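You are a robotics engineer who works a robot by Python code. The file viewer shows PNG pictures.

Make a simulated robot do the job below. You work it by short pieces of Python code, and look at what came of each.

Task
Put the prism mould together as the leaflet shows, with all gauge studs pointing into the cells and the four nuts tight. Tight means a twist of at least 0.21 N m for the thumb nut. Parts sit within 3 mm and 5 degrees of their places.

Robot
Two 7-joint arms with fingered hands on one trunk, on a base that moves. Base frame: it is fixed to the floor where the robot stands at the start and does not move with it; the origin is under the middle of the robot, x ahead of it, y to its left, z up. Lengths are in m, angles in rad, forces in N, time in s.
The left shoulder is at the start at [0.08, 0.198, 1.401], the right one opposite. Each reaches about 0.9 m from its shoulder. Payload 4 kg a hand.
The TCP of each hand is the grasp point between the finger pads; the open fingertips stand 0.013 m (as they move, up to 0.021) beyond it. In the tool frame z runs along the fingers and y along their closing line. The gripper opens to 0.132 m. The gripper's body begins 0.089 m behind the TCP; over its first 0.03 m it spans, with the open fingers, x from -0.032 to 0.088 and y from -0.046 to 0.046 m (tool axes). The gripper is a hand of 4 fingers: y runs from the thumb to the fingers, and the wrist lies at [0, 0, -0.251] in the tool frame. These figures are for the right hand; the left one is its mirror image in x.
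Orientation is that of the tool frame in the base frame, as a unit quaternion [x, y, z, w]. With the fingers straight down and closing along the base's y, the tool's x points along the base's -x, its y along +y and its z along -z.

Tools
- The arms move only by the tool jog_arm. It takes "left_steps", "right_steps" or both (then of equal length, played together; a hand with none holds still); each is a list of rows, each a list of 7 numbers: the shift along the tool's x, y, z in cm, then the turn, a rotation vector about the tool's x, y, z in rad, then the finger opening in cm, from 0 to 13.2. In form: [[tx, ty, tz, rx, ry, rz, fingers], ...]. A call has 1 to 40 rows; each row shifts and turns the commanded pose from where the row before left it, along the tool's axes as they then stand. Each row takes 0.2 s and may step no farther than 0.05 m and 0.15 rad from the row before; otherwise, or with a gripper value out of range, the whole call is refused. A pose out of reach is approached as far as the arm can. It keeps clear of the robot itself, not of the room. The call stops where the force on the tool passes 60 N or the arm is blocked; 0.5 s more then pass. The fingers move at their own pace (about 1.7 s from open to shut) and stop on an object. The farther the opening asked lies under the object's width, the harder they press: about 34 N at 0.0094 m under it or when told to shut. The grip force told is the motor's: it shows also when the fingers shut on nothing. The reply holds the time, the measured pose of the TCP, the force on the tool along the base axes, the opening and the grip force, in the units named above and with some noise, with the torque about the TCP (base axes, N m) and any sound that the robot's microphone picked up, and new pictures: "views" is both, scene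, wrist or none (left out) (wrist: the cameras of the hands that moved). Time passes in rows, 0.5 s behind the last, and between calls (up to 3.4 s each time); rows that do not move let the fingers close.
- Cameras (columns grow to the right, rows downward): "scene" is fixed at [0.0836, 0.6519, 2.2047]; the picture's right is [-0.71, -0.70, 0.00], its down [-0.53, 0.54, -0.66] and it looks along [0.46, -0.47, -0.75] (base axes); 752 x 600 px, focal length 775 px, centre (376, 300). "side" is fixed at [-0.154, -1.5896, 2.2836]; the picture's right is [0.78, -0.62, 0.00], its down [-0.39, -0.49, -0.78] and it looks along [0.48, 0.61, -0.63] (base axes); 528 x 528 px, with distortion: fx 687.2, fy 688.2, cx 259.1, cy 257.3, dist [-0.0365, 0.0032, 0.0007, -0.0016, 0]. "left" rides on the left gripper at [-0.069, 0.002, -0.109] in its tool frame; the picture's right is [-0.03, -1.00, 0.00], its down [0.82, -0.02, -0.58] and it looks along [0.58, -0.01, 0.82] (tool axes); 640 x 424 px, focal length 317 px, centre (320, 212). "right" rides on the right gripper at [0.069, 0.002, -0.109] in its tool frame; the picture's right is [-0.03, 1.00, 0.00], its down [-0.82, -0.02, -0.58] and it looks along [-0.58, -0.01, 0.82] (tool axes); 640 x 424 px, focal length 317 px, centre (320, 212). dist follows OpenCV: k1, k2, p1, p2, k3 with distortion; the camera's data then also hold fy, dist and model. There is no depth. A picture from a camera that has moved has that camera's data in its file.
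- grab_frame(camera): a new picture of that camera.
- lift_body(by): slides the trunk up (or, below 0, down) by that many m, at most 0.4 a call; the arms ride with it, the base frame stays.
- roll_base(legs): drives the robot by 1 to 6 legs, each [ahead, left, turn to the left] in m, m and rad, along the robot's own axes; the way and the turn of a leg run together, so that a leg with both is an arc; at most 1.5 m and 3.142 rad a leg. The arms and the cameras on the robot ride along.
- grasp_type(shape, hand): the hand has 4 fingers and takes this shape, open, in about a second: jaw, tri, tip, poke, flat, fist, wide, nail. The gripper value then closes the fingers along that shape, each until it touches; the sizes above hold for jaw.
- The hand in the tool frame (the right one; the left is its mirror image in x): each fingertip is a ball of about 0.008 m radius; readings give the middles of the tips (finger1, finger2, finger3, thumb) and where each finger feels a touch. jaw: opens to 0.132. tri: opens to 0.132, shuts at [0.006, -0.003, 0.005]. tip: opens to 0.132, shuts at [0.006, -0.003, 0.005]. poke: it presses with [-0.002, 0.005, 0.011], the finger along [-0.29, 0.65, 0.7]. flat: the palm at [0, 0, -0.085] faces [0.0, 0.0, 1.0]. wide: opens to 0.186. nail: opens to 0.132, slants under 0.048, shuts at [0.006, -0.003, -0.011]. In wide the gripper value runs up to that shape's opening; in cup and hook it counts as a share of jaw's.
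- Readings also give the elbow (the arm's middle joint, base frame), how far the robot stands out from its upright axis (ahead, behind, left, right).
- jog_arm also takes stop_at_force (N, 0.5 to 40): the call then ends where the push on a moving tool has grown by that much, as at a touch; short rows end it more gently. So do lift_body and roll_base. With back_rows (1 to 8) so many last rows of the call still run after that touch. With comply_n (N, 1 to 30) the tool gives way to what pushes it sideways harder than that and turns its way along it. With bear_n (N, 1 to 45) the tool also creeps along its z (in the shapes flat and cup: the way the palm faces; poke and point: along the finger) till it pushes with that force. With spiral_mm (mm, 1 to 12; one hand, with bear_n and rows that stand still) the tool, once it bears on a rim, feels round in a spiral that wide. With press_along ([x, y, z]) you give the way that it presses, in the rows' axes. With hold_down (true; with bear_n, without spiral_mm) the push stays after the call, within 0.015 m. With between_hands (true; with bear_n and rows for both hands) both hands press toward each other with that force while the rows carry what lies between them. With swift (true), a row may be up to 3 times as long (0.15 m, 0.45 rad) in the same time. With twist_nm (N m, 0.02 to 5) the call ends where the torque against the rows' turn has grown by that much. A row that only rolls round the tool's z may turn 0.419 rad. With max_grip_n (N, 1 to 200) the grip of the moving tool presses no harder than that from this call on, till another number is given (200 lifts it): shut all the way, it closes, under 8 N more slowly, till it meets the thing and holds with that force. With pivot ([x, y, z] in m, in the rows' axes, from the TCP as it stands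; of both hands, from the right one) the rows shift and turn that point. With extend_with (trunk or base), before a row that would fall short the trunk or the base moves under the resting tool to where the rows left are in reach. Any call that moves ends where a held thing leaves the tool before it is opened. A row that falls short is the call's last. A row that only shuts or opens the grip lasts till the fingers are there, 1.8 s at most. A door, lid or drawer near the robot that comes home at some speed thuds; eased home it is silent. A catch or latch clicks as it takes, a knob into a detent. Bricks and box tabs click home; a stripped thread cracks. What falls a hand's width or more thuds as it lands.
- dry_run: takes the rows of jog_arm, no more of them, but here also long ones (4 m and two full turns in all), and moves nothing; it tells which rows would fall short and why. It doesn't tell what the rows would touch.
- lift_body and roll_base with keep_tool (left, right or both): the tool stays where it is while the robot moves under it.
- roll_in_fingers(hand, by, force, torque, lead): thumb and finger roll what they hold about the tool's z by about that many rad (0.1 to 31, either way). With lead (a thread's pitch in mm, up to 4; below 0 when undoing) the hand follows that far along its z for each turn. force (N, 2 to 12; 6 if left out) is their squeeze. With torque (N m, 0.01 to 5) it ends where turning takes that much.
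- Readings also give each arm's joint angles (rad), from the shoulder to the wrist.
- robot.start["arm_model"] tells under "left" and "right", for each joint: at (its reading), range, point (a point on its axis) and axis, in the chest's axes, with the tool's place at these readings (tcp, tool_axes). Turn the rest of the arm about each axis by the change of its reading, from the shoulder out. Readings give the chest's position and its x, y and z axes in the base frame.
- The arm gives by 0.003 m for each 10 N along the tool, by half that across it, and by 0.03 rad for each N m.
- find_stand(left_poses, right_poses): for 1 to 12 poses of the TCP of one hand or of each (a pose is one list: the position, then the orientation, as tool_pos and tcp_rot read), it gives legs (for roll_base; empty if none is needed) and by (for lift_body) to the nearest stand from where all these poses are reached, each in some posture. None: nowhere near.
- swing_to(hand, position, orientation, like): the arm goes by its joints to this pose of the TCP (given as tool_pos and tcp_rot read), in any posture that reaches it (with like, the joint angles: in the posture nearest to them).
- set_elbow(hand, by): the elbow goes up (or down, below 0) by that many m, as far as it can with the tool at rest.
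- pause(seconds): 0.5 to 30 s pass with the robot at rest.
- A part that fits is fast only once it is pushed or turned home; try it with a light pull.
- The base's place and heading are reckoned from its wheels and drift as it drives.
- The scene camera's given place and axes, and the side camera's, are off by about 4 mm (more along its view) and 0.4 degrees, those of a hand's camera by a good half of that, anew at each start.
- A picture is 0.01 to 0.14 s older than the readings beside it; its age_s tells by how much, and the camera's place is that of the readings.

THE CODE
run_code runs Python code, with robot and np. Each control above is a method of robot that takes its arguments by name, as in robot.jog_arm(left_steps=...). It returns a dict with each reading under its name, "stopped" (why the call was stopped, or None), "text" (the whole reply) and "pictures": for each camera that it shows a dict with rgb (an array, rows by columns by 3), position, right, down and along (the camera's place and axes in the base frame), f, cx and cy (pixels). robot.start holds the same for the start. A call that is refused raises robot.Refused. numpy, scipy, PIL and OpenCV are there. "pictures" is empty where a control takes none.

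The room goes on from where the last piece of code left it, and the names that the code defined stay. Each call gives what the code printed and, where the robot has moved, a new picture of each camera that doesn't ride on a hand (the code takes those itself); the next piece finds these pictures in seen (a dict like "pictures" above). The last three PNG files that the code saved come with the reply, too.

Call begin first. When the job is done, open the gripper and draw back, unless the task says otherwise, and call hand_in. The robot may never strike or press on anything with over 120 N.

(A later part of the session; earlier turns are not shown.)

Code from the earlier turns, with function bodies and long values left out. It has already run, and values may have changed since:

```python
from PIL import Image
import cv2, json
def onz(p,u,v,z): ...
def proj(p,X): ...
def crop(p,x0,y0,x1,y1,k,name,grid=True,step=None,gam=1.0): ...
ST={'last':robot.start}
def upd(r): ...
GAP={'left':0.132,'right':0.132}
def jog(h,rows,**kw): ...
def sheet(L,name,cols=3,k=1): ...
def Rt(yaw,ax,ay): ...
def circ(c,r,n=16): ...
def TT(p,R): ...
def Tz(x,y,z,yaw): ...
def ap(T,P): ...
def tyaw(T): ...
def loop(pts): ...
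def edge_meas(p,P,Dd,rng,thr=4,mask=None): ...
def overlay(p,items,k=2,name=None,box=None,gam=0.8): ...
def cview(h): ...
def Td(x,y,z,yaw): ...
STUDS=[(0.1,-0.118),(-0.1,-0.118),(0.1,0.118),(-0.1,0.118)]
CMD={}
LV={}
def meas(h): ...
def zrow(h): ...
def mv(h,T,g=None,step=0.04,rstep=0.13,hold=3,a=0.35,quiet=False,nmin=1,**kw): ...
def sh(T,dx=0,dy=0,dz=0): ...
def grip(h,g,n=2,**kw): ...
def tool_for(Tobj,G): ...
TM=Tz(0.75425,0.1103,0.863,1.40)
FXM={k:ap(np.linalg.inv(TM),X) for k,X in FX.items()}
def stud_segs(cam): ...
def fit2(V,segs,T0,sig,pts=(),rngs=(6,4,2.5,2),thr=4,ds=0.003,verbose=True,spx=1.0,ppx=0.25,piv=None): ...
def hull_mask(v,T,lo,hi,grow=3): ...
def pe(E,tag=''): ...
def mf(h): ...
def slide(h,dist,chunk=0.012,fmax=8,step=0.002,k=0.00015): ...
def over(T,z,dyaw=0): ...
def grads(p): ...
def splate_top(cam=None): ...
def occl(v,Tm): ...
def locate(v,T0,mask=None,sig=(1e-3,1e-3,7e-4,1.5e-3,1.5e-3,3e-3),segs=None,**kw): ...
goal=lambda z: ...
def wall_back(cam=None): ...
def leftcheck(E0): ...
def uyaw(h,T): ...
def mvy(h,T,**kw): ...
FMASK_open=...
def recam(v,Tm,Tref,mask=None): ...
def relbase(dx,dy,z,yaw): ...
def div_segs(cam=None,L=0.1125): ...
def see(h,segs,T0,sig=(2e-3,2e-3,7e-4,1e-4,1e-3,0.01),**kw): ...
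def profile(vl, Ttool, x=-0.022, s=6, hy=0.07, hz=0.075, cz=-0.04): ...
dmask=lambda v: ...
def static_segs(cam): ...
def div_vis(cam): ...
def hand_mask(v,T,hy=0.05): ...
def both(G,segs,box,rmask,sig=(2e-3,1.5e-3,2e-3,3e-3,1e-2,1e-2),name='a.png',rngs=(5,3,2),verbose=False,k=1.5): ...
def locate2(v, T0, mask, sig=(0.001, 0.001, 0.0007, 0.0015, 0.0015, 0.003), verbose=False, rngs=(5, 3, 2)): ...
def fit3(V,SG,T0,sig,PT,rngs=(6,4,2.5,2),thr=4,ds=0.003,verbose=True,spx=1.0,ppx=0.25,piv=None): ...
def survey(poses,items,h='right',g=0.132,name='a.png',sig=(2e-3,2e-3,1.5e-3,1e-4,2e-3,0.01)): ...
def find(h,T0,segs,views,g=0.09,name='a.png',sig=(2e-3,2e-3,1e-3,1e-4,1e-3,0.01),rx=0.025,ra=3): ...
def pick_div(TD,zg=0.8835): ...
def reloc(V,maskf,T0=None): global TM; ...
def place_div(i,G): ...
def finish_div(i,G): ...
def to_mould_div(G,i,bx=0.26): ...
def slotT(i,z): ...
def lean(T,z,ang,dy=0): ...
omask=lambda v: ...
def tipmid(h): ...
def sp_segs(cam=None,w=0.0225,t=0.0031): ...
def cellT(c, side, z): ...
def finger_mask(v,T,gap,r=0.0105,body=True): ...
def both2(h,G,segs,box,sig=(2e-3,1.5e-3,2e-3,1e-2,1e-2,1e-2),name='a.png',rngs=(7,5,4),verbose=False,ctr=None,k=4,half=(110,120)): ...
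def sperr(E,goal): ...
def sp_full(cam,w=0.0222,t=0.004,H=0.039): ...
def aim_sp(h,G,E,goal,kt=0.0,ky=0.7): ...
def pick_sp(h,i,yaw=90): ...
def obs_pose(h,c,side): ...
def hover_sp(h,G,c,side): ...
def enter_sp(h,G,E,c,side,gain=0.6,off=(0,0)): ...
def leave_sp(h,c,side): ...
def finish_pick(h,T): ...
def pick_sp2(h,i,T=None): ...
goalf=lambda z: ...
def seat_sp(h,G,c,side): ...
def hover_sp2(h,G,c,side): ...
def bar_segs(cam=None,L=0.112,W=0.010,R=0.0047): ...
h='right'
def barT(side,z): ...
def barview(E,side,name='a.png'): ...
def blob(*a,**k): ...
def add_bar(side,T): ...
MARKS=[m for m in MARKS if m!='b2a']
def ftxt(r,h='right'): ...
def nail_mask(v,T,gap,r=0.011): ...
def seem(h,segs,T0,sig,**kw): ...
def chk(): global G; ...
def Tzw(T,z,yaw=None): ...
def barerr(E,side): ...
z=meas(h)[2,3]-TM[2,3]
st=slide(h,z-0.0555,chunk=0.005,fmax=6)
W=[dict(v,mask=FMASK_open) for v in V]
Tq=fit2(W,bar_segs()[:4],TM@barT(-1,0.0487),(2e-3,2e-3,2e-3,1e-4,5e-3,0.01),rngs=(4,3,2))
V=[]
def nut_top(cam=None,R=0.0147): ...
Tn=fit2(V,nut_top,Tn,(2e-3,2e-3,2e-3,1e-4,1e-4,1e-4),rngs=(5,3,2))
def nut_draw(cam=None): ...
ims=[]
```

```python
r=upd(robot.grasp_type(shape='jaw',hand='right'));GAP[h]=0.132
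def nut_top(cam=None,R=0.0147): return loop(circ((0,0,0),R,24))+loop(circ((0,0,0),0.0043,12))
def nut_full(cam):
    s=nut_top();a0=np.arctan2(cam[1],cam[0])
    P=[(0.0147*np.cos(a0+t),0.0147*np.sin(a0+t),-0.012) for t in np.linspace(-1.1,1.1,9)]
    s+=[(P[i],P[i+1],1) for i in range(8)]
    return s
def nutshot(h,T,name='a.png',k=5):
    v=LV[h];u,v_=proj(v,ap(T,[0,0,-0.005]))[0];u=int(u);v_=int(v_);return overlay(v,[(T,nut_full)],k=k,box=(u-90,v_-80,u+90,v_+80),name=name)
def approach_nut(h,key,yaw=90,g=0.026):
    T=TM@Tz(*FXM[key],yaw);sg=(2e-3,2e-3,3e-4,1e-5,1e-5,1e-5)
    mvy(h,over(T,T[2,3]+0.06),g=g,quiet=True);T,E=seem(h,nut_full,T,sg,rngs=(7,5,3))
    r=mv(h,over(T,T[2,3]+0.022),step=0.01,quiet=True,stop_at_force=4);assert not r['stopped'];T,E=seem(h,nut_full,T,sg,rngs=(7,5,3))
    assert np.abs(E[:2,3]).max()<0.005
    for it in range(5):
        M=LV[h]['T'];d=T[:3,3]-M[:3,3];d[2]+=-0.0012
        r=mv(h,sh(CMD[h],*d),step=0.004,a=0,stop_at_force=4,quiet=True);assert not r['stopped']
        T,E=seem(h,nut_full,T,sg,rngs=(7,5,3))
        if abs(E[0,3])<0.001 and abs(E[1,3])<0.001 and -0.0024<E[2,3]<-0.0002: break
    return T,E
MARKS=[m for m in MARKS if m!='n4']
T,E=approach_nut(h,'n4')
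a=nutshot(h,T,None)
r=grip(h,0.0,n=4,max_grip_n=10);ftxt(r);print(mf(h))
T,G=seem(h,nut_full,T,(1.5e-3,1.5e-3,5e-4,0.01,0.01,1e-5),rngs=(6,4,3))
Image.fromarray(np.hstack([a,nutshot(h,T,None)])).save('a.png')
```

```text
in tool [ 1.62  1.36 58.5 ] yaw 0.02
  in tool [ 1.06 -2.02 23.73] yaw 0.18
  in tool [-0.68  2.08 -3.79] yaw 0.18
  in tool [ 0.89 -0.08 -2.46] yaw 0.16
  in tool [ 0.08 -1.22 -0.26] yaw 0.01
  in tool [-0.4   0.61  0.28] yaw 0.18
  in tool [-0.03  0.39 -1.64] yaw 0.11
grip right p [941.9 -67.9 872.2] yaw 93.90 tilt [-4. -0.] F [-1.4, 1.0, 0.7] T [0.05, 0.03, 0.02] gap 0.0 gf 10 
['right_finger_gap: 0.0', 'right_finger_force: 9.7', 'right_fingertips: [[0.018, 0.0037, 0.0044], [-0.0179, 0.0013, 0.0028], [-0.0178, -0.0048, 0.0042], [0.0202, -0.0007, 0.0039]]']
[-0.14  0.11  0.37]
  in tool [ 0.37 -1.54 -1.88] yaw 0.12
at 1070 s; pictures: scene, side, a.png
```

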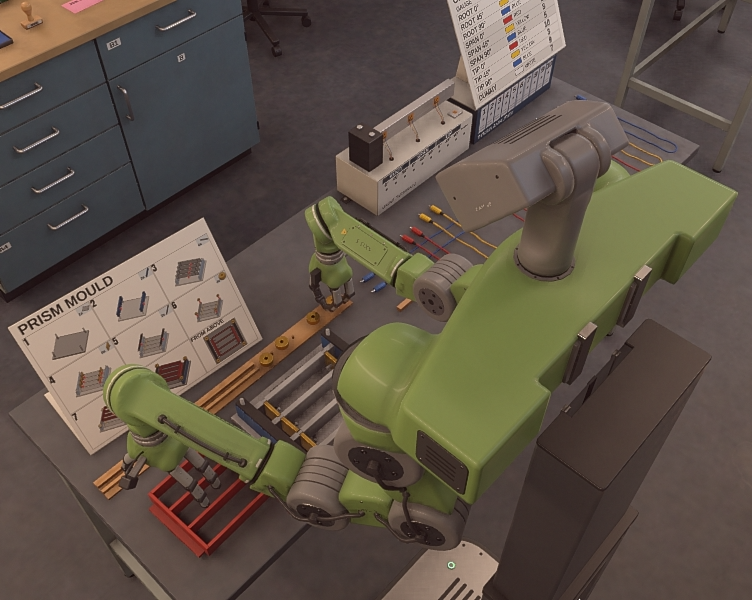

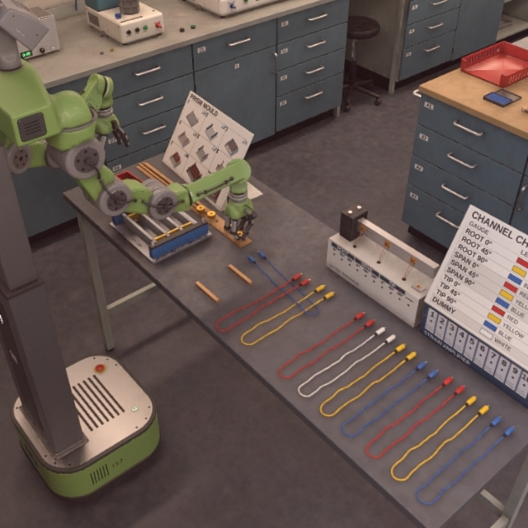

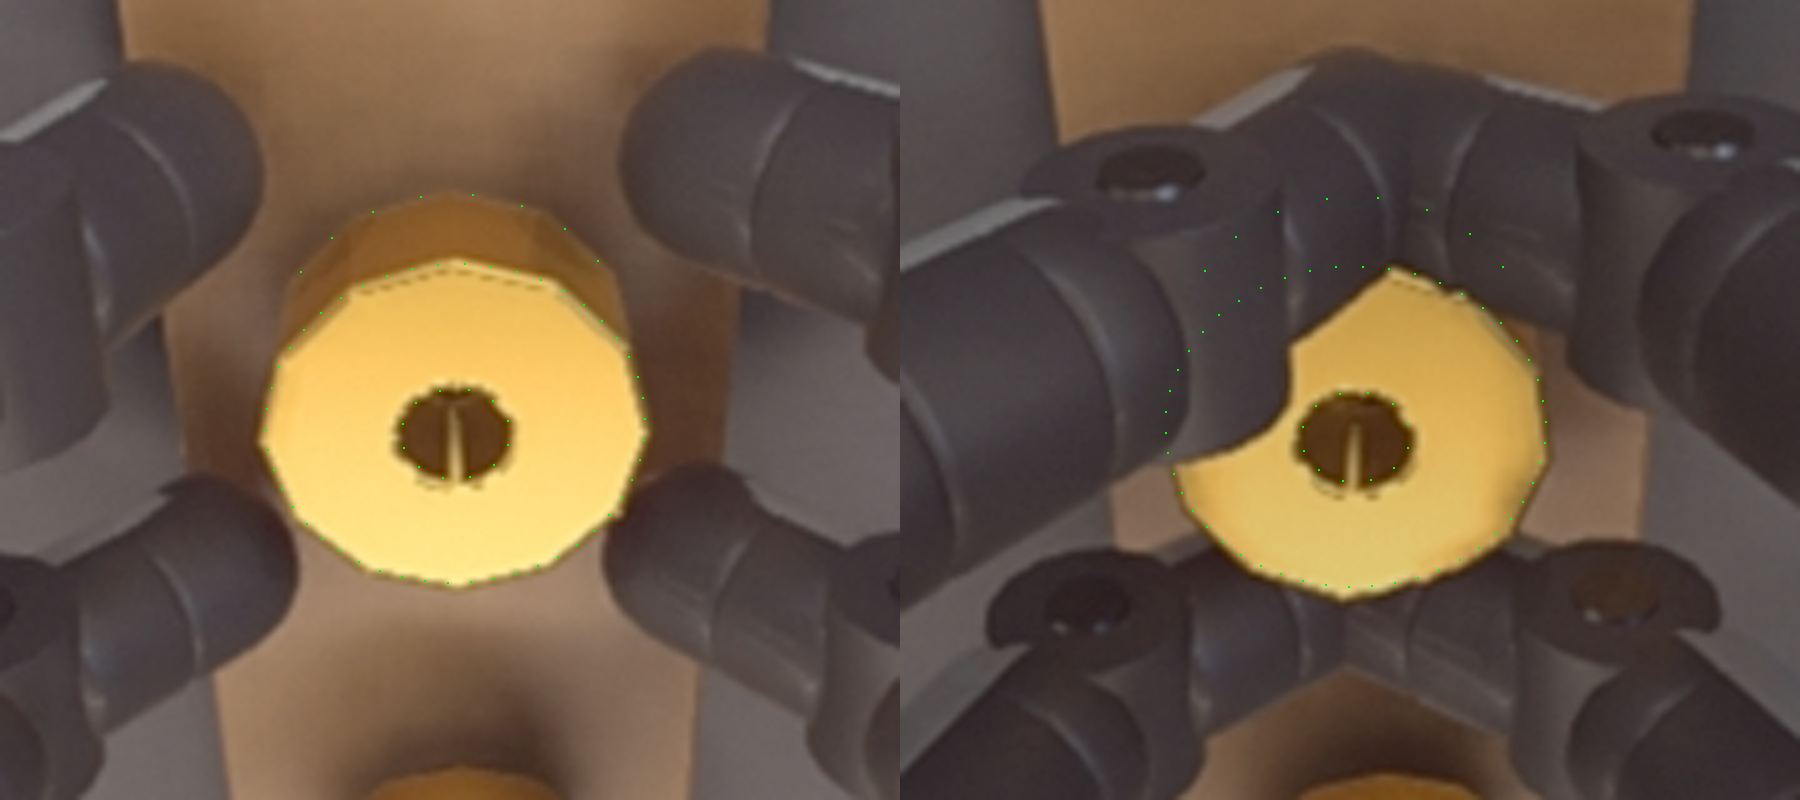

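```python
r=jog(h,[zrow(h)]*3);print(r['text'][r['text'].find('right_tool_pos'):][:900])
r=mv(h,sh(CMD[h],dz=0.005),step=0.002,a=0,hold=4);ftxt(r);print(mf(h))
v=LV[h];u,v_=proj(v,ap(T,[0,0,-0.005]))[0];u=int(u);v_=int(v_)
overlay(v,[(T,nut_top),(v['T']@G,nut_top)],k=5,box=(u-90,v_-80,u+90,v_+80),name='a.png')
```

```text
right_tool_pos: [0.9421, -0.0685, 0.8723]
right_tcp_rot: [0.731, -0.683, -0.001, 0.002]
right_ft_force: [-1.0, 0.5, 1.1]
right_mean force: [-0.53, 0.32, 0.36]
right_wrist_torque: [0.01, 0.01, 0.01]
right_finger_gap: 0.0
right_finger_force: 9.4
right_shape: jaw
right_fingertips: [[0.0174, 0.0067, 0.0053], [-0.0182, 0.0005, 0.0034], [-0.018, -0.0063, 0.0055], [0.0204, -0.0002, 0.0026]]
right_touch: [-, [-0.0142, -0.0013, 0.0046], [-0.0136, -0.003, 0.0058], -]
right_joint angles: [-0.014, 0.405, 0.429, 0.759, 2.508, 1.946, -0.627]
right_elbow: [0.6357, -0.0919, 1.1549]
right joints allow a turn about the tool's z of: [3.665, -2.443]
trunk travel left (down, up): [-0.804, 0.036]
robot x, y, heading: [0.3276, 0.0879, 0.061]
stands out: [0.663, 0.275, 0.443, 0.285]
chest position: [0.3338, 0.0853, 1.3941]
chest axes: [[0.9981, 0.0623, -0.0024], [-0.0623, 0.9981, -0.0004], [0.0024, 0.0005, 1.0]
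 right p [940.3 -67.2 876.8] yaw 93.94 tilt [-4. -0.] F [-1.1, -0.8, -1.9] T [0.0, 0.05, 0.01] gap 0.0 gf 10 
['right_finger_gap: 0.0', 'right_finger_force: 10.1', 'right_fingertips: [[0.0182, 0.0066, 0.005], [-0.0182, 0.0005, 0.0034], [-0.018, -0.0069, 0.0048], [0.0208, 0.0005, 0.0033]]']
[ 0.08  0.11 -0.64]
at 1072 s; pictures: scene, side, a.png
```

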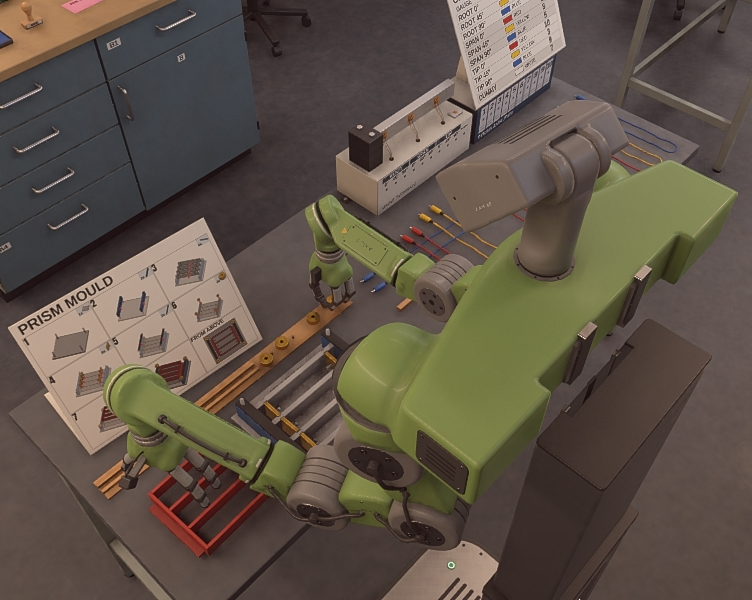

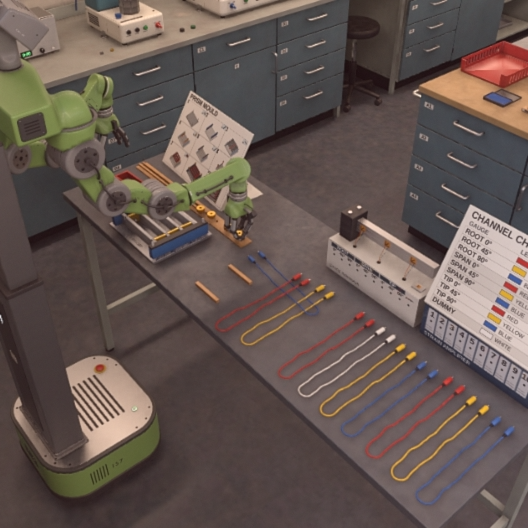

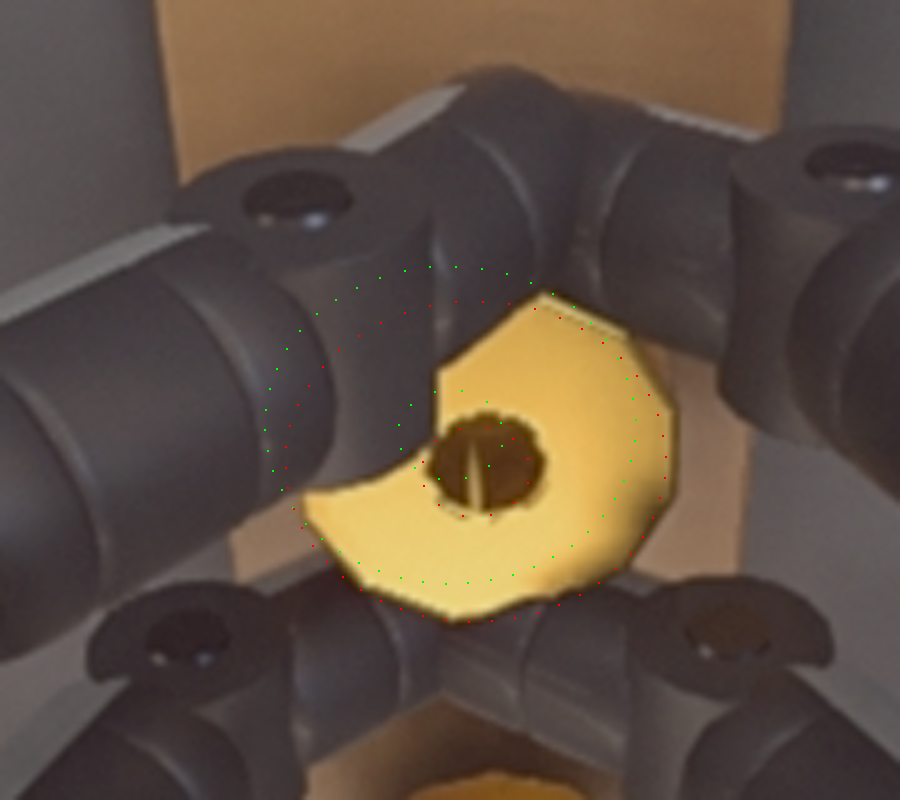

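```python
r=mv(h,sh(CMD[h],0.0008,-0.0005,-0.0045),step=0.0015,a=0,hold=3,stop_at_force=5);print(mf(h))
r=grip(h,0.042,n=4)
r=mv(h,sh(CMD[h],dz=0.025),step=0.006,a=0,hold=3)
sgn=(2e-3,2e-3,3e-4,1e-5,1e-5,1e-5)
T=TM@Tz(*FXM['n4'],90)
T,E=seem(h,nut_full,T,sgn,rngs=(9,6,3));pe(np.linalg.inv(TM)@T,'n4');nutshot(h,T)
```

```text
right p [942.4 -66.8 871.9] yaw 93.87 tilt [-4. -1.] F [-1.6, 0.7, -0.7] T [0.04, 0.05, -0.01] gap 0.0 gf 10 
[-1.86  0.81 -0.53]
grip right p [942.5 -68.  871.9] yaw 93.88 tilt [-3. -1.] F [0.1, -0.5, 0.8] T [0.01, 0.01, -0.01] gap 43.6 gf 0 
 right p [941.4 -67.2 898.3] yaw 93.89 tilt [-5. -1.] F [-0.5, -0.3, 0.7] T [0.01, -0.01, -0.01] gap 43.6 gf 0 
  in tool [ 2.05  0.7  23.72] yaw 0.13
n4 [ 177.94 -212.5    11.05] [ 0. -0. 90.]
at 1077 s; pictures: scene, side, a.png
```

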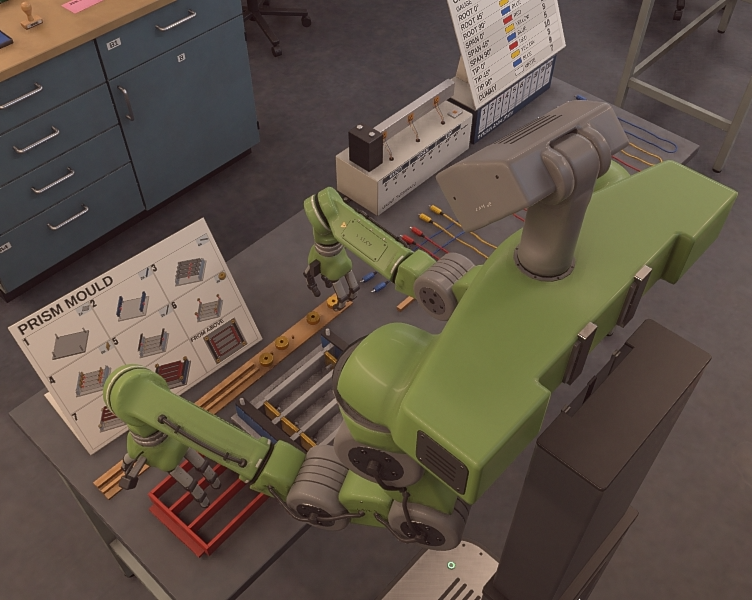

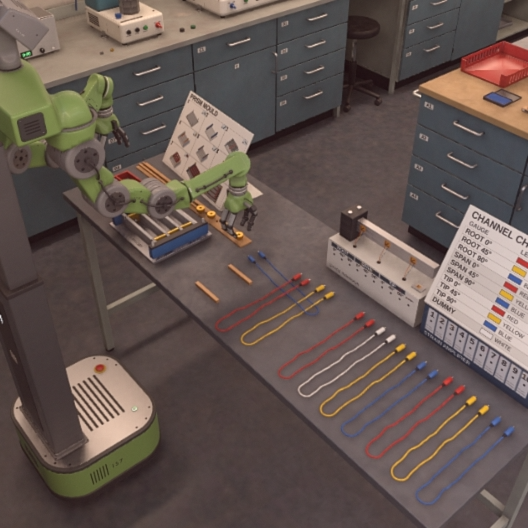

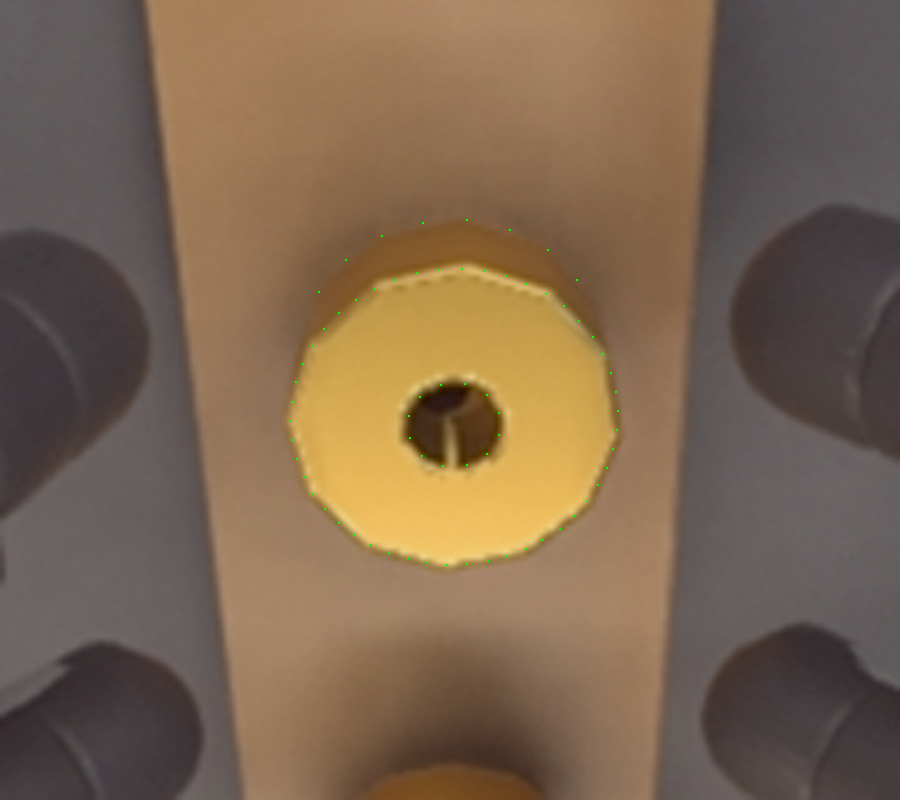

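```python
def gon(R,z,n=12,a0=0): return [(R*np.cos(a0+2*np.pi*i/n),R*np.sin(a0+2*np.pi*i/n),z) for i in range(n)]
def nut12(cam):
    # flats' normals along the frame's axes
    P=gon(0.0150,0,12,np.pi/12);s=[(P[i],P[(i+1)%12],3) for i in range(12)]+loop(circ((0,0,0),0.0043,12))
    B=gon(0.0150,-0.012,12,np.pi/12);c=np.array(cam[:2])/np.linalg.norm(cam[:2])
    for i in range(12):
        m=(np.array(B[i])+np.array(B[(i+1)%12]))/2
        if m[:2]@c>0.007: s.append((B[i],B[(i+1)%12],2))
    return s
def nut_angle(v,T):
    # angle of the flats from the radial profile of the top's rim
    th=np.radians(np.arange(0,360,2.5));D=np.stack([np.cos(th),np.sin(th),0*th],1);Tg=np.stack([-np.sin(th),np.cos(th),0*th],1)
    P=ap(T,D*0.0147);q,n,ok=edge_meas(v,P,Tg@T[:3,:3].T,3,3)
    Ti=np.linalg.inv(T);r=np.array([np.linalg.norm(ap(Ti,onz(v,a,b,T[2,3]))[:2]) for a,b in q[ok]]);t=th[ok]
    A=np.stack([1+0*t,np.cos(t),np.sin(t),np.cos(2*t),np.sin(2*t),np.cos(12*t),np.sin(12*t)],1);w=np.ones(len(t))
    for _ in range(5):
        x=np.linalg.lstsq(A*w[:,None],r*w,rcond=None)[0];e=r-A@x;w=1/np.sqrt(1+(e/0.00015)**2)
    a=np.degrees(np.arctan2(-x[6],-x[5]))/12
    print('  flats at %.1f deg, amp %.2f mm, R %.2f, n %d'%(a,np.hypot(x[5],x[6])*1000,x[0]*1000,len(t)));return a
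a=nut_angle(LV[h],T);T=T@Tz(0,0,0,a)
v=LV[h];u,v_=proj(v,ap(T,[0,0,-0.005]))[0];u=int(u);v_=int(v_);overlay(v,[(T,nut12)],k=7,box=(u-60,v_-55,u+60,v_+55),name='a.png')
```

```text
  flats at 10.0 deg, amp 0.18 mm, R 14.47, n 144
at 1077 s; pictures: a.png
```

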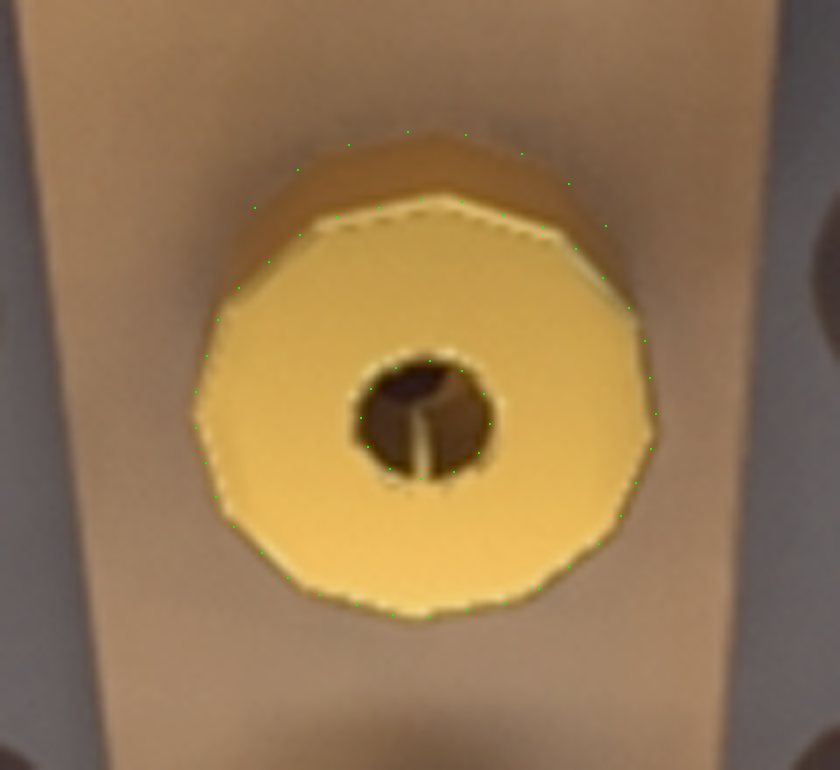

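```python
PVX=0.018
def tool_at(T,dz,yaw=None):
    # tool pose that has the nut's axis at x=+PVX, with the TCP dz above the nut's top
    D=Td(T[0,3],T[1,3],T[2,3]+dz,tyaw(T) if yaw is None else yaw);return D@Tz(-PVX,0,0,0)
def center_nut(h,T,dz=-0.0012,tol=0.0008,n=6):
    for it in range(n):
        M=LV[h]['T'];d=T[:3,3]-ap(M,[PVX,0,0]);d[2]+=dz
        r=mv(h,sh(CMD[h],*(d*(1 if it==0 else 0.8))),step=0.004,a=0,stop_at_force=4,quiet=True);assert not r['stopped']
        T,E=seem(h,nut12,T,sgn,rngs=(7,5,3))
        if abs(E[0,3]-PVX)<tol and abs(E[1,3])<tol*1.3 and abs(E[2,3]-dz)<0.0011: break
    return T,E
r=mv(h,tool_at(T,0.02),step=0.008,quiet=True,stop_at_force=4);T,E=seem(h,nut12,T,sgn,rngs=(7,5,3))
T,E=center_nut(h,T)
a=nutshot(h,T,None)
grip(h,0.034,n=2)
r=grip(h,0.0,n=4,max_grip_n=20);ftxt(r);print(mf(h))
T,G=seem(h,nut12,T,(1.5e-3,1.5e-3,5e-4,0.01,0.01,0.05),rngs=(6,4,3));pe(G,'G')
Image.fromarray(np.hstack([a,nutshot(h,T,None)])).save('a.png')
```

```text
in tool [18.49 -0.04 19.59] yaw -0.05
  in tool [17.21  0.37 -1.91] yaw -0.05
grip right p [936.1 -52.4 872.1] yaw 104.05 tilt [-3.  3.] F [-0.7, 0.3, 0.2] T [0.0, 0.04, 0.01] gap 32.0 gf 0 
grip right p [936.1 -52.4 871.9] yaw 104.04 tilt [-3.  3.] F [-0.5, -0.7, 0.6] T [0.02, 0.0, -0.01] gap 16.8 gf 9 
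['right_finger_gap: 0.0168', 'right_finger_force: 8.6', 'right_fingertips: [[0.018, 0.0185, 0.0044], [-0.0177, 0.0045, 0.0057], [-0.0185, -0.0063, 0.0055], [0.0184, -0.0214, 0.0052]]', 'right_touch: [[0.0183, 0.013, 0.0049], -, -, [0.0194, -0.0147, 0.0058]]']
[-0.11 -0.07  0.1 ]
  in tool [16.98 -1.21 -1.95] yaw -1.19
G [16.98 -1.21 -1.95] [   1.87 -179.87   -0.17]
at 1083 s; pictures: scene, side, a.png
```

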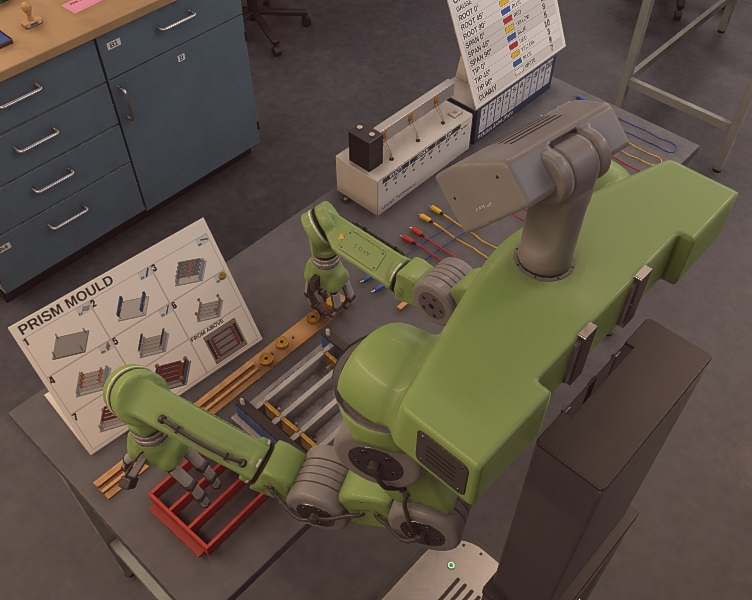

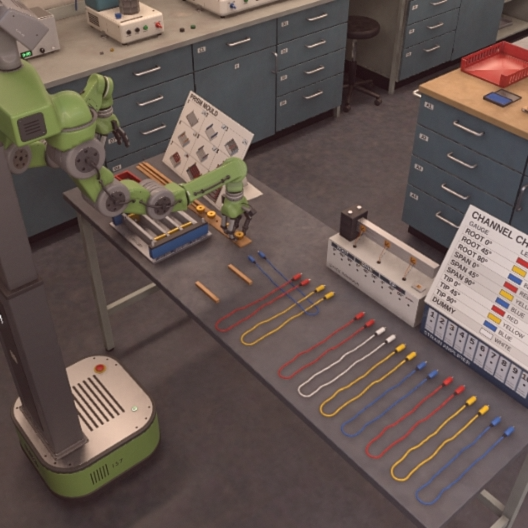

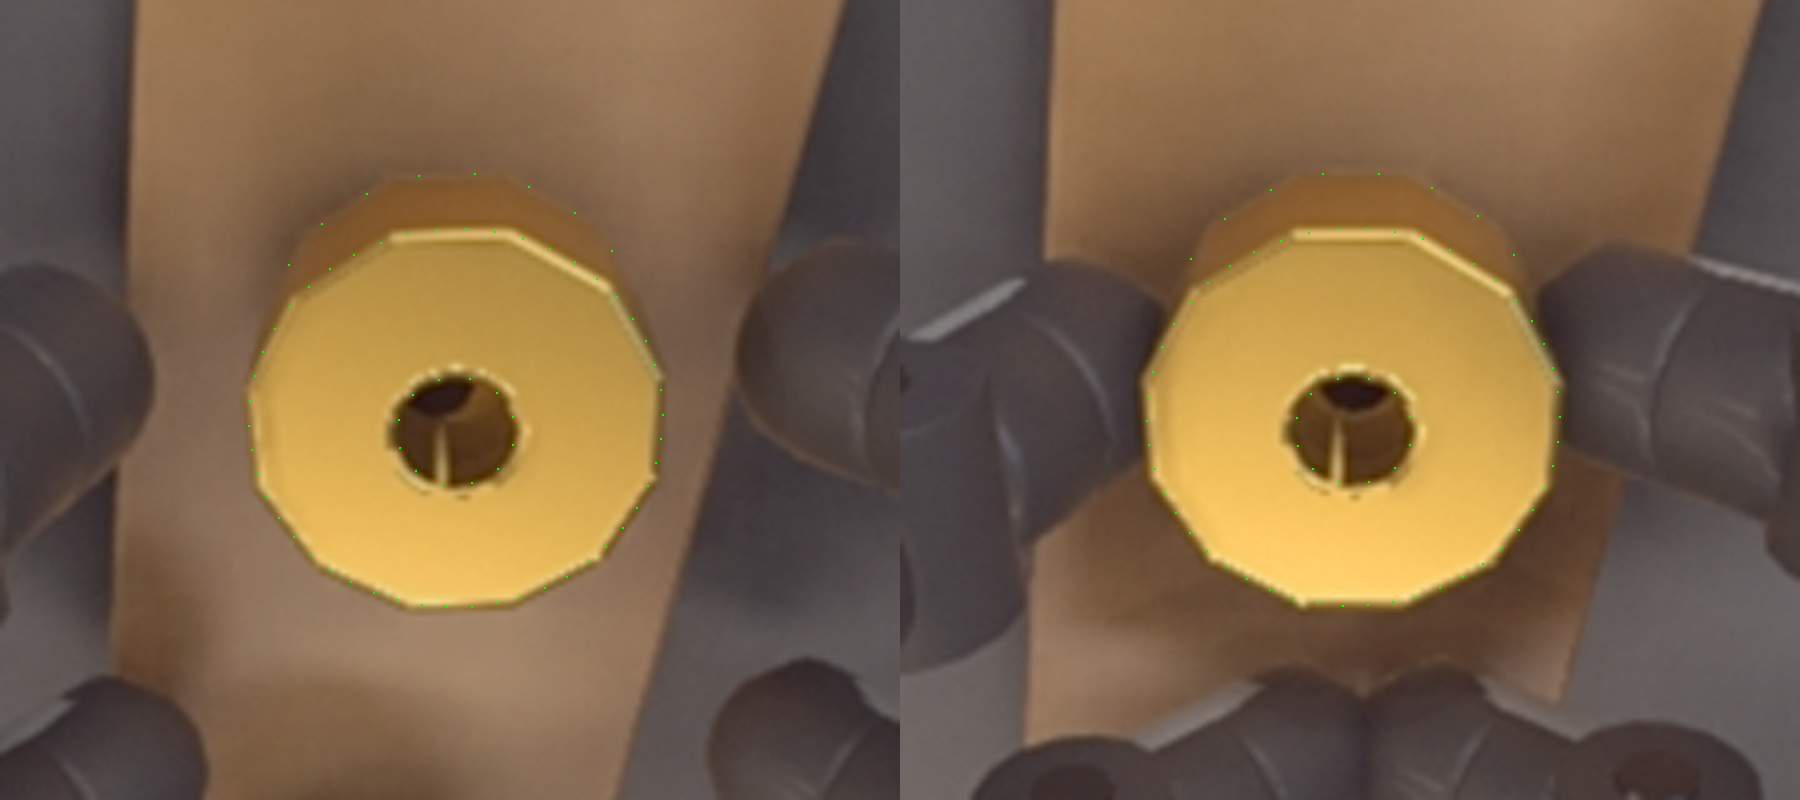

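```python
r=jog(h,[zrow(h)]*4);ftxt(r)
r=mv(h,sh(CMD[h],dz=0.016),step=0.003,hold=3,stop_at_force=5,a=0);assert not r['stopped'];ftxt(r);print(mf(h))
r=mv(h,sh(CMD[h],dz=0.02),step=0.008,hold=3,a=0);ftxt(r);print(mf(h))
T,G=seem(h,nut12,LV[h]['T']@G,(1.5e-3,1.5e-3,1e-3,0.03,0.05,0.05),rngs=(6,4,3));pe(G,'G');print(G[:3,:3].round(3))
nutshot(h,T)
```

```text
['right_finger_gap: 0.0154', 'right_finger_force: 20.2', 'right_fingertips: [[0.0174, 0.0182, 0.0045], [-0.0186, 0.0034, 0.0049], [-0.0183, -0.0063, 0.0049], [0.0184, -0.0202, 0.0044]]', 'right_touch: [[0.0179, 0.0134, 0.0033], -, -, [0.0186, -0.0149, 0.0046]]']
 right p [936.6 -51.7 888.9] yaw 103.99 tilt [-3.  3.] F [0.0, -0.8, -1.2] T [0.01, -0.04, 0.02] gap 15.4 gf 20 
['right_finger_gap: 0.0154', 'right_finger_force: 20.0', 'right_fingertips: [[0.0174, 0.0182, 0.0045], [-0.0186, 0.0034, 0.0049], [-0.0183, -0.0063, 0.0049], [0.0184, -0.0202, 0.0044]]', 'right_touch: [[0.0177, 0.012, 0.0035], -, -, [0.0194, -0.0149, 0.0044]]']
[ 0.02  0.06 -0.79]
 right p [937.9 -52.6 908.5] yaw 104.02 tilt [-1.  3.] F [-0.1, 0.0, 0.5] T [0.0, 0.01, -0.04] gap 15.4 gf 20 
['right_finger_gap: 0.0154', 'right_finger_force: 19.6', 'right_fingertips: [[0.0174, 0.0182, 0.0045], [-0.0186, 0.0034, 0.0049], [-0.0183, -0.0063, 0.0049], [0.0184, -0.0202, 0.0044]]', 'right_touch: [[0.0179, 0.0132, 0.0037], -, -, [0.0189, -0.0155, 0.0036]]']
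[-0.04 -0.12 -0.78]
  in tool [16.68 -0.94 -1.63] yaw -2.88
G [16.68 -0.94 -1.63] [   4.52 -179.78    0.24]
[[-0.999 -0.05  -0.003]
 [-0.05   0.999 -0.003]
 [ 0.003 -0.003 -1.   ]]
at 1087 s; pictures: scene, side, a.png
```

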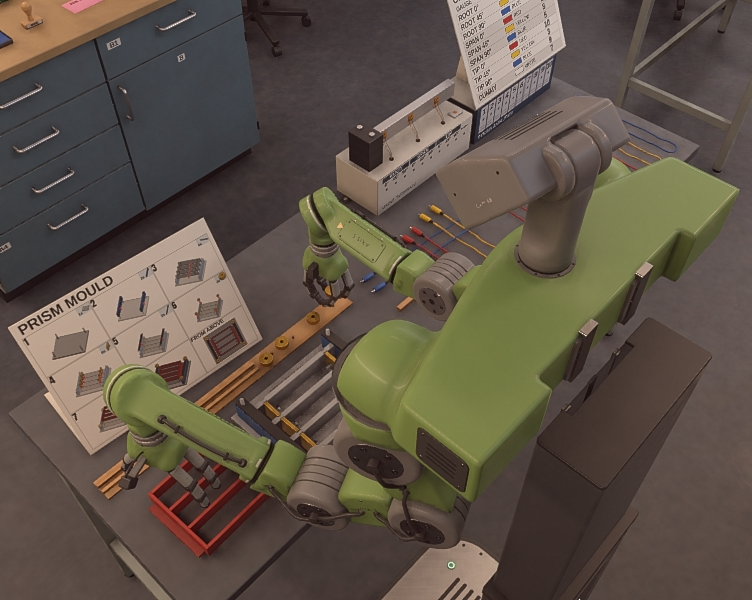

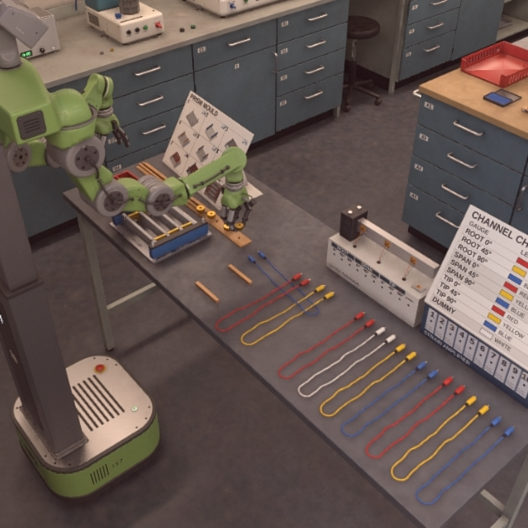

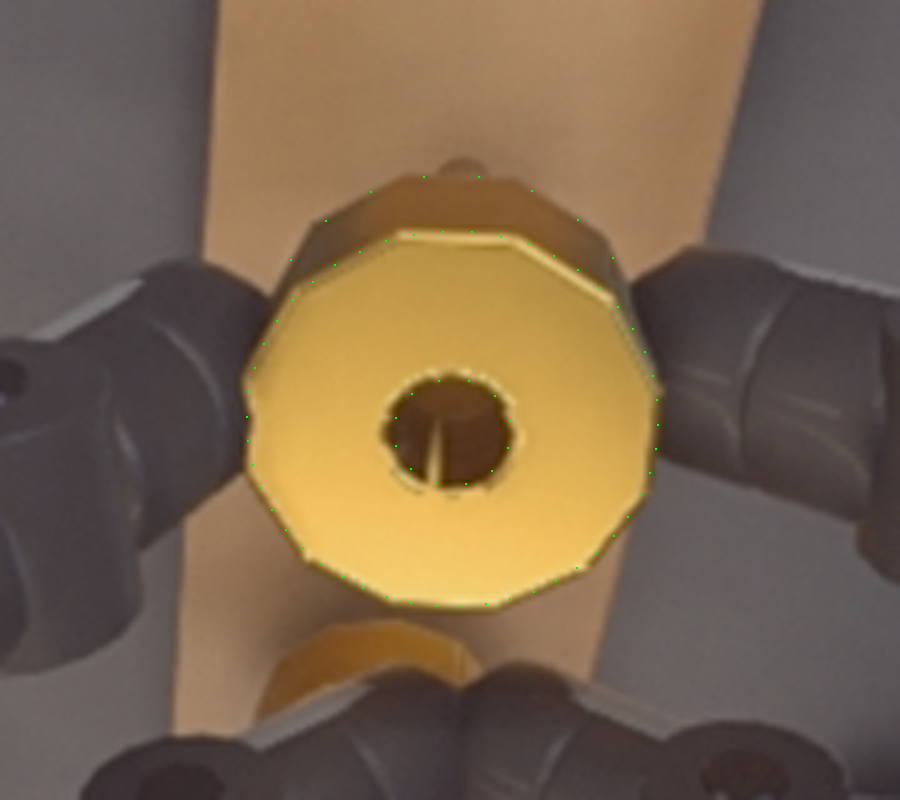

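```python
def finger_mask(v,T,gap,r=0.0105,body=True,hand=None):
    hand=hand or HOLD[0];tips=ST['last'][hand+'_fingertips'];m=np.zeros((424,640),np.uint8)
    for t in tips:
        sx=np.sign(t[0]);sy=np.sign(t[1]) if abs(t[1])>0.003 else (1 if tips.index(t)<2 else -1);y=abs(t[1]);gp=max(2*y-0.013,0)
        P=np.array([[sx*.018,sy*y,.0045],[sx*.018,sy*(gp/2+.024),-.009],[sx*.018,sy*(.038+gp*.37),-.041],[sx*.018,sy*.029,-.09]])
        Q=ap(T,np.vstack([np.linspace(P[i],P[i+1],10) for i in range(3)]));d=(Q-v['position'])@v['along']
        for q,dd in zip(Q,d):
            if dd>0.02:
                u,w=proj(v,q)[0];cv2.circle(m,(int(u),int(w)),int(v['f']*r/dd+1),1,-1)
    m=m>0
    if body: m|=hull_mask(v,T,(-.04,-.05,-.3),(.04,.05,-.088),grow=2)
    return m
HOLD=['right'];print(type(ST['last']['right_fingertips']))
_fm2=finger_mask
def finger_mask(v,T,gap,r=0.0105,body=True,hand=None):
    hand=hand or HOLD[0];ST['last'][hand+'_fingertips']=[list(t) for t in ST['last'][hand+'_fingertips']];return _fm2(v,T,gap,r,body,hand)
NBOX=((-.015,-.015,-.020),(.015,.015,0))
def nut_all(cam):
    s=nut12(cam)
    if cam[2]<1.2*np.hypot(cam[0],cam[1]):
        a0=np.arctan2(cam[1],cam[0]);P=[(0.008*np.cos(a0+t),0.008*np.sin(a0+t),-0.020) for t in np.linspace(-0.8,0.8,7)];s+=[(P[i],P[i+1],1) for i in range(6)]
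    return s
def studT(s,z,yaw): return Tz(s[0],s[1],z,yaw)
def nuterr(E,s):
    b=ap(E,[0,0,-0.020])-[s[0],s[1],0];tz=E[:3,2];print('  nut bottom',(b*1000).round(2),'tilt deg',np.degrees(tz[:2]).round(2));return b
s=STUDS[0];YW=185
mv(h,sh(CMD[h],dz=0.07),step=0.015,quiet=True,hold=0)
mv(h,tool_for(TM@studT(s,0.115,YW),G),step=0.02,rstep=0.1,quiet=True)
r=mv(h,tool_for(TM@studT(s,0.094,YW),G),step=0.006,stop_at_force=3);assert not r['stopped']
mv('left',TM@TT([0.075,0.035,0.115],Rt(90,-25,0)),hold=4)
E,G=both2(h,G,nut_all,NBOX,sig=(1e-3,1e-3,1e-3,0.02,0.04,0.05),name=None,verbose=True);nuterr(E,s);pe(G,'G')
wh,wo=LV['both']
Image.fromarray(np.vstack([overlay(w,[(TM,static_segs),(TM@E,nut_all),(TM,stud_segs)],k=2) for w in(wh,wo)])).save('a.png')
```

```text
<class 'list'>
 right p [839.3  14.5 955.8] yaw -168.08 tilt [-5.  2.] F [0.3, 0.4, -0.1] T [0.01, 0.03, 0.01] gap 15.5 gf 20 
 left p [819.2 171.2 979.6] yaw 94.08 tilt [  29. -424.] F [-0.1, 1.1, 0.0] T [0.01, 0.0, 0.02] gap 130.7 gf 0 
  fit: n 255 pts 0 inl 183 med 0.37 dx mm [-0.2  -0.28  0.33] deg [-0.03  0.04 -0.12] sd [0.23 0.36 0.41 0.07 0.09 0.06]
  fit: n 403 pts 3 inl 274 med 0.29 dx mm [ 1.07 -0.79 -0.33] deg [-0.08 -0.14 -0.27] sd [0.26 0.31 0.22 0.06 0.05 0.05]
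  fit: n 67 pts 0 inl 51 med 0.36 dx mm [-0.5   0.61  0.86] deg [-0.01  1.63 -0.78] sd [0.15 0.08 0.31 0.81 0.69 1.42]
  nut bottom [ 0.05 -1.67 74.79] tilt deg [-1.55 -0.17]
G [17.14 -0.31 -2.5 ] [   5.69 -178.12    0.28]
at 1098 s; pictures: scene, side, a.png
```

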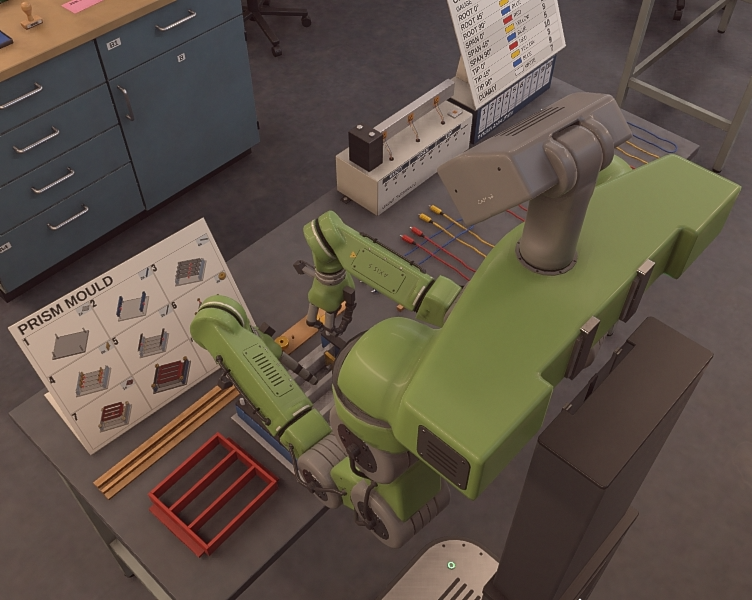

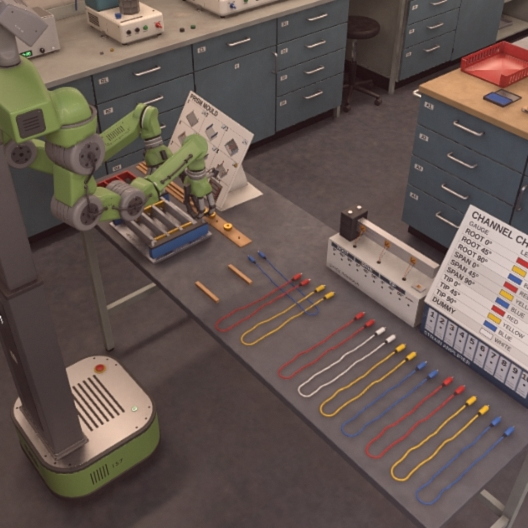

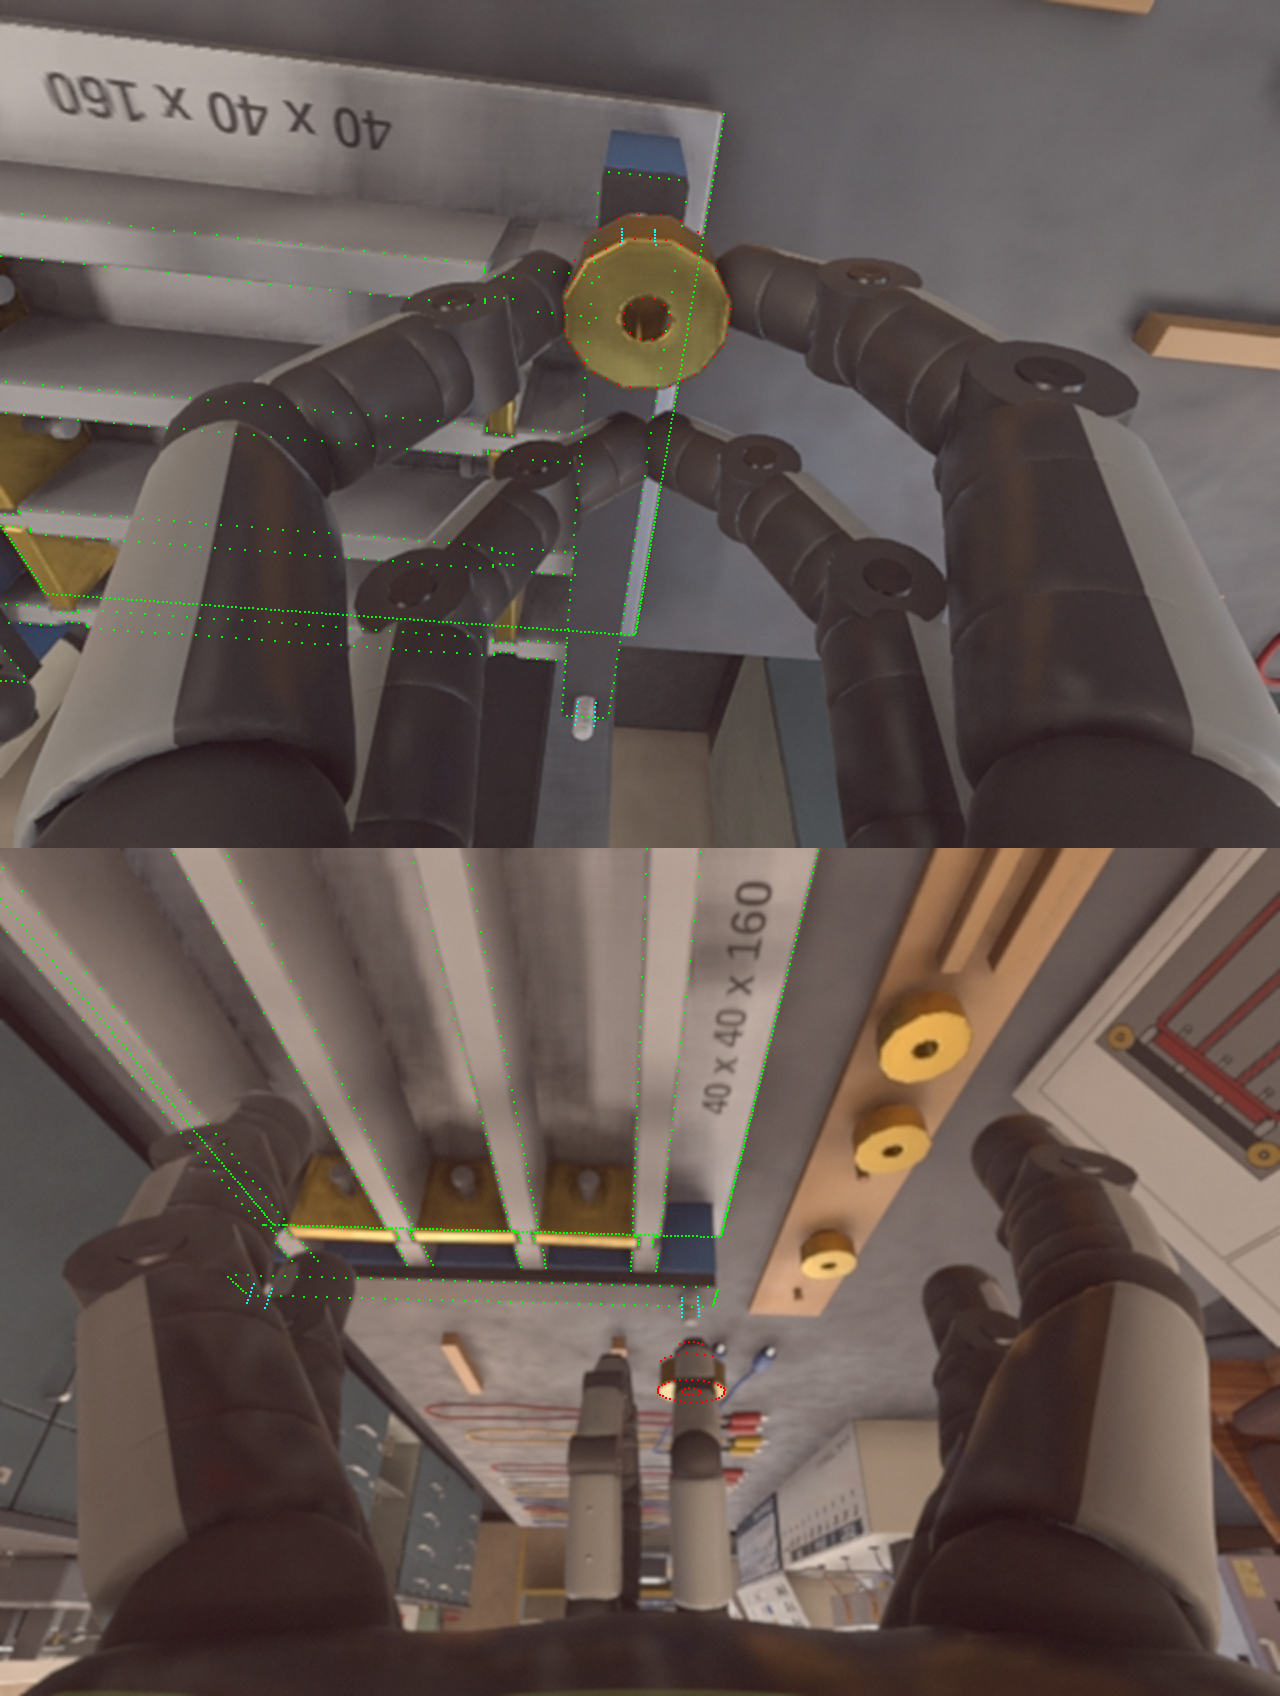

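```python
NB=Tz(0,0,-0.020,0)
def aim_nut(h,G,E,s,zb,gain=1.0):
    b=ap(E,[0,0,-0.020]);d=np.array([s[0],s[1],zb])-b;d[:2]*=gain
    return sh(CMD[h],*(TM[:3,:3]@d))
def nutview(E,s,name='a.png'):
    wh,wo=LV['both'];ims=[]
    for w,hw,k in((wh,70,5),(wo,35,10)):
        u,v_=proj(w,ap(TM,[s[0],s[1],0.066]))[0];u=int(np.clip(u,hw,640-hw));v_=int(np.clip(v_,hw,424-hw))
        ims.append(overlay(w,[(TM,static_segs),(TM@E,nut_all),(TM,stud_segs)],k=k,box=(u-hw,v_-hw,u+hw,v_+hw)))
    Image.fromarray(np.hstack(ims)).save(name)
def nutfit(h,G): return both2(h,G,nut_all,NBOX,sig=(6e-4,6e-4,6e-4,0.01,0.02,0.03),rngs=(4,3),name=None)
for zb,gn in((0.069,1),(0.066,0.8),(0.0645,0.7)):
    r=mv(h,aim_nut(h,G,E,s,zb,gn),step=0.003,a=0,stop_at_force=3,hold=3,quiet=True);assert not r['stopped']
    E,G=nutfit(h,G);nuterr(E,s)
nutview(E,s)
```

```text
nut bottom [ 0.65 -0.06 68.7 ] tilt deg [-1.37 -0.05]
  nut bottom [-0.82 -1.   64.35] tilt deg [-1.27  0.06]
  nut bottom [ 0.33  0.17 64.8 ] tilt deg [-1.13 -0.09]
at 1101 s; pictures: scene, side, a.png
```

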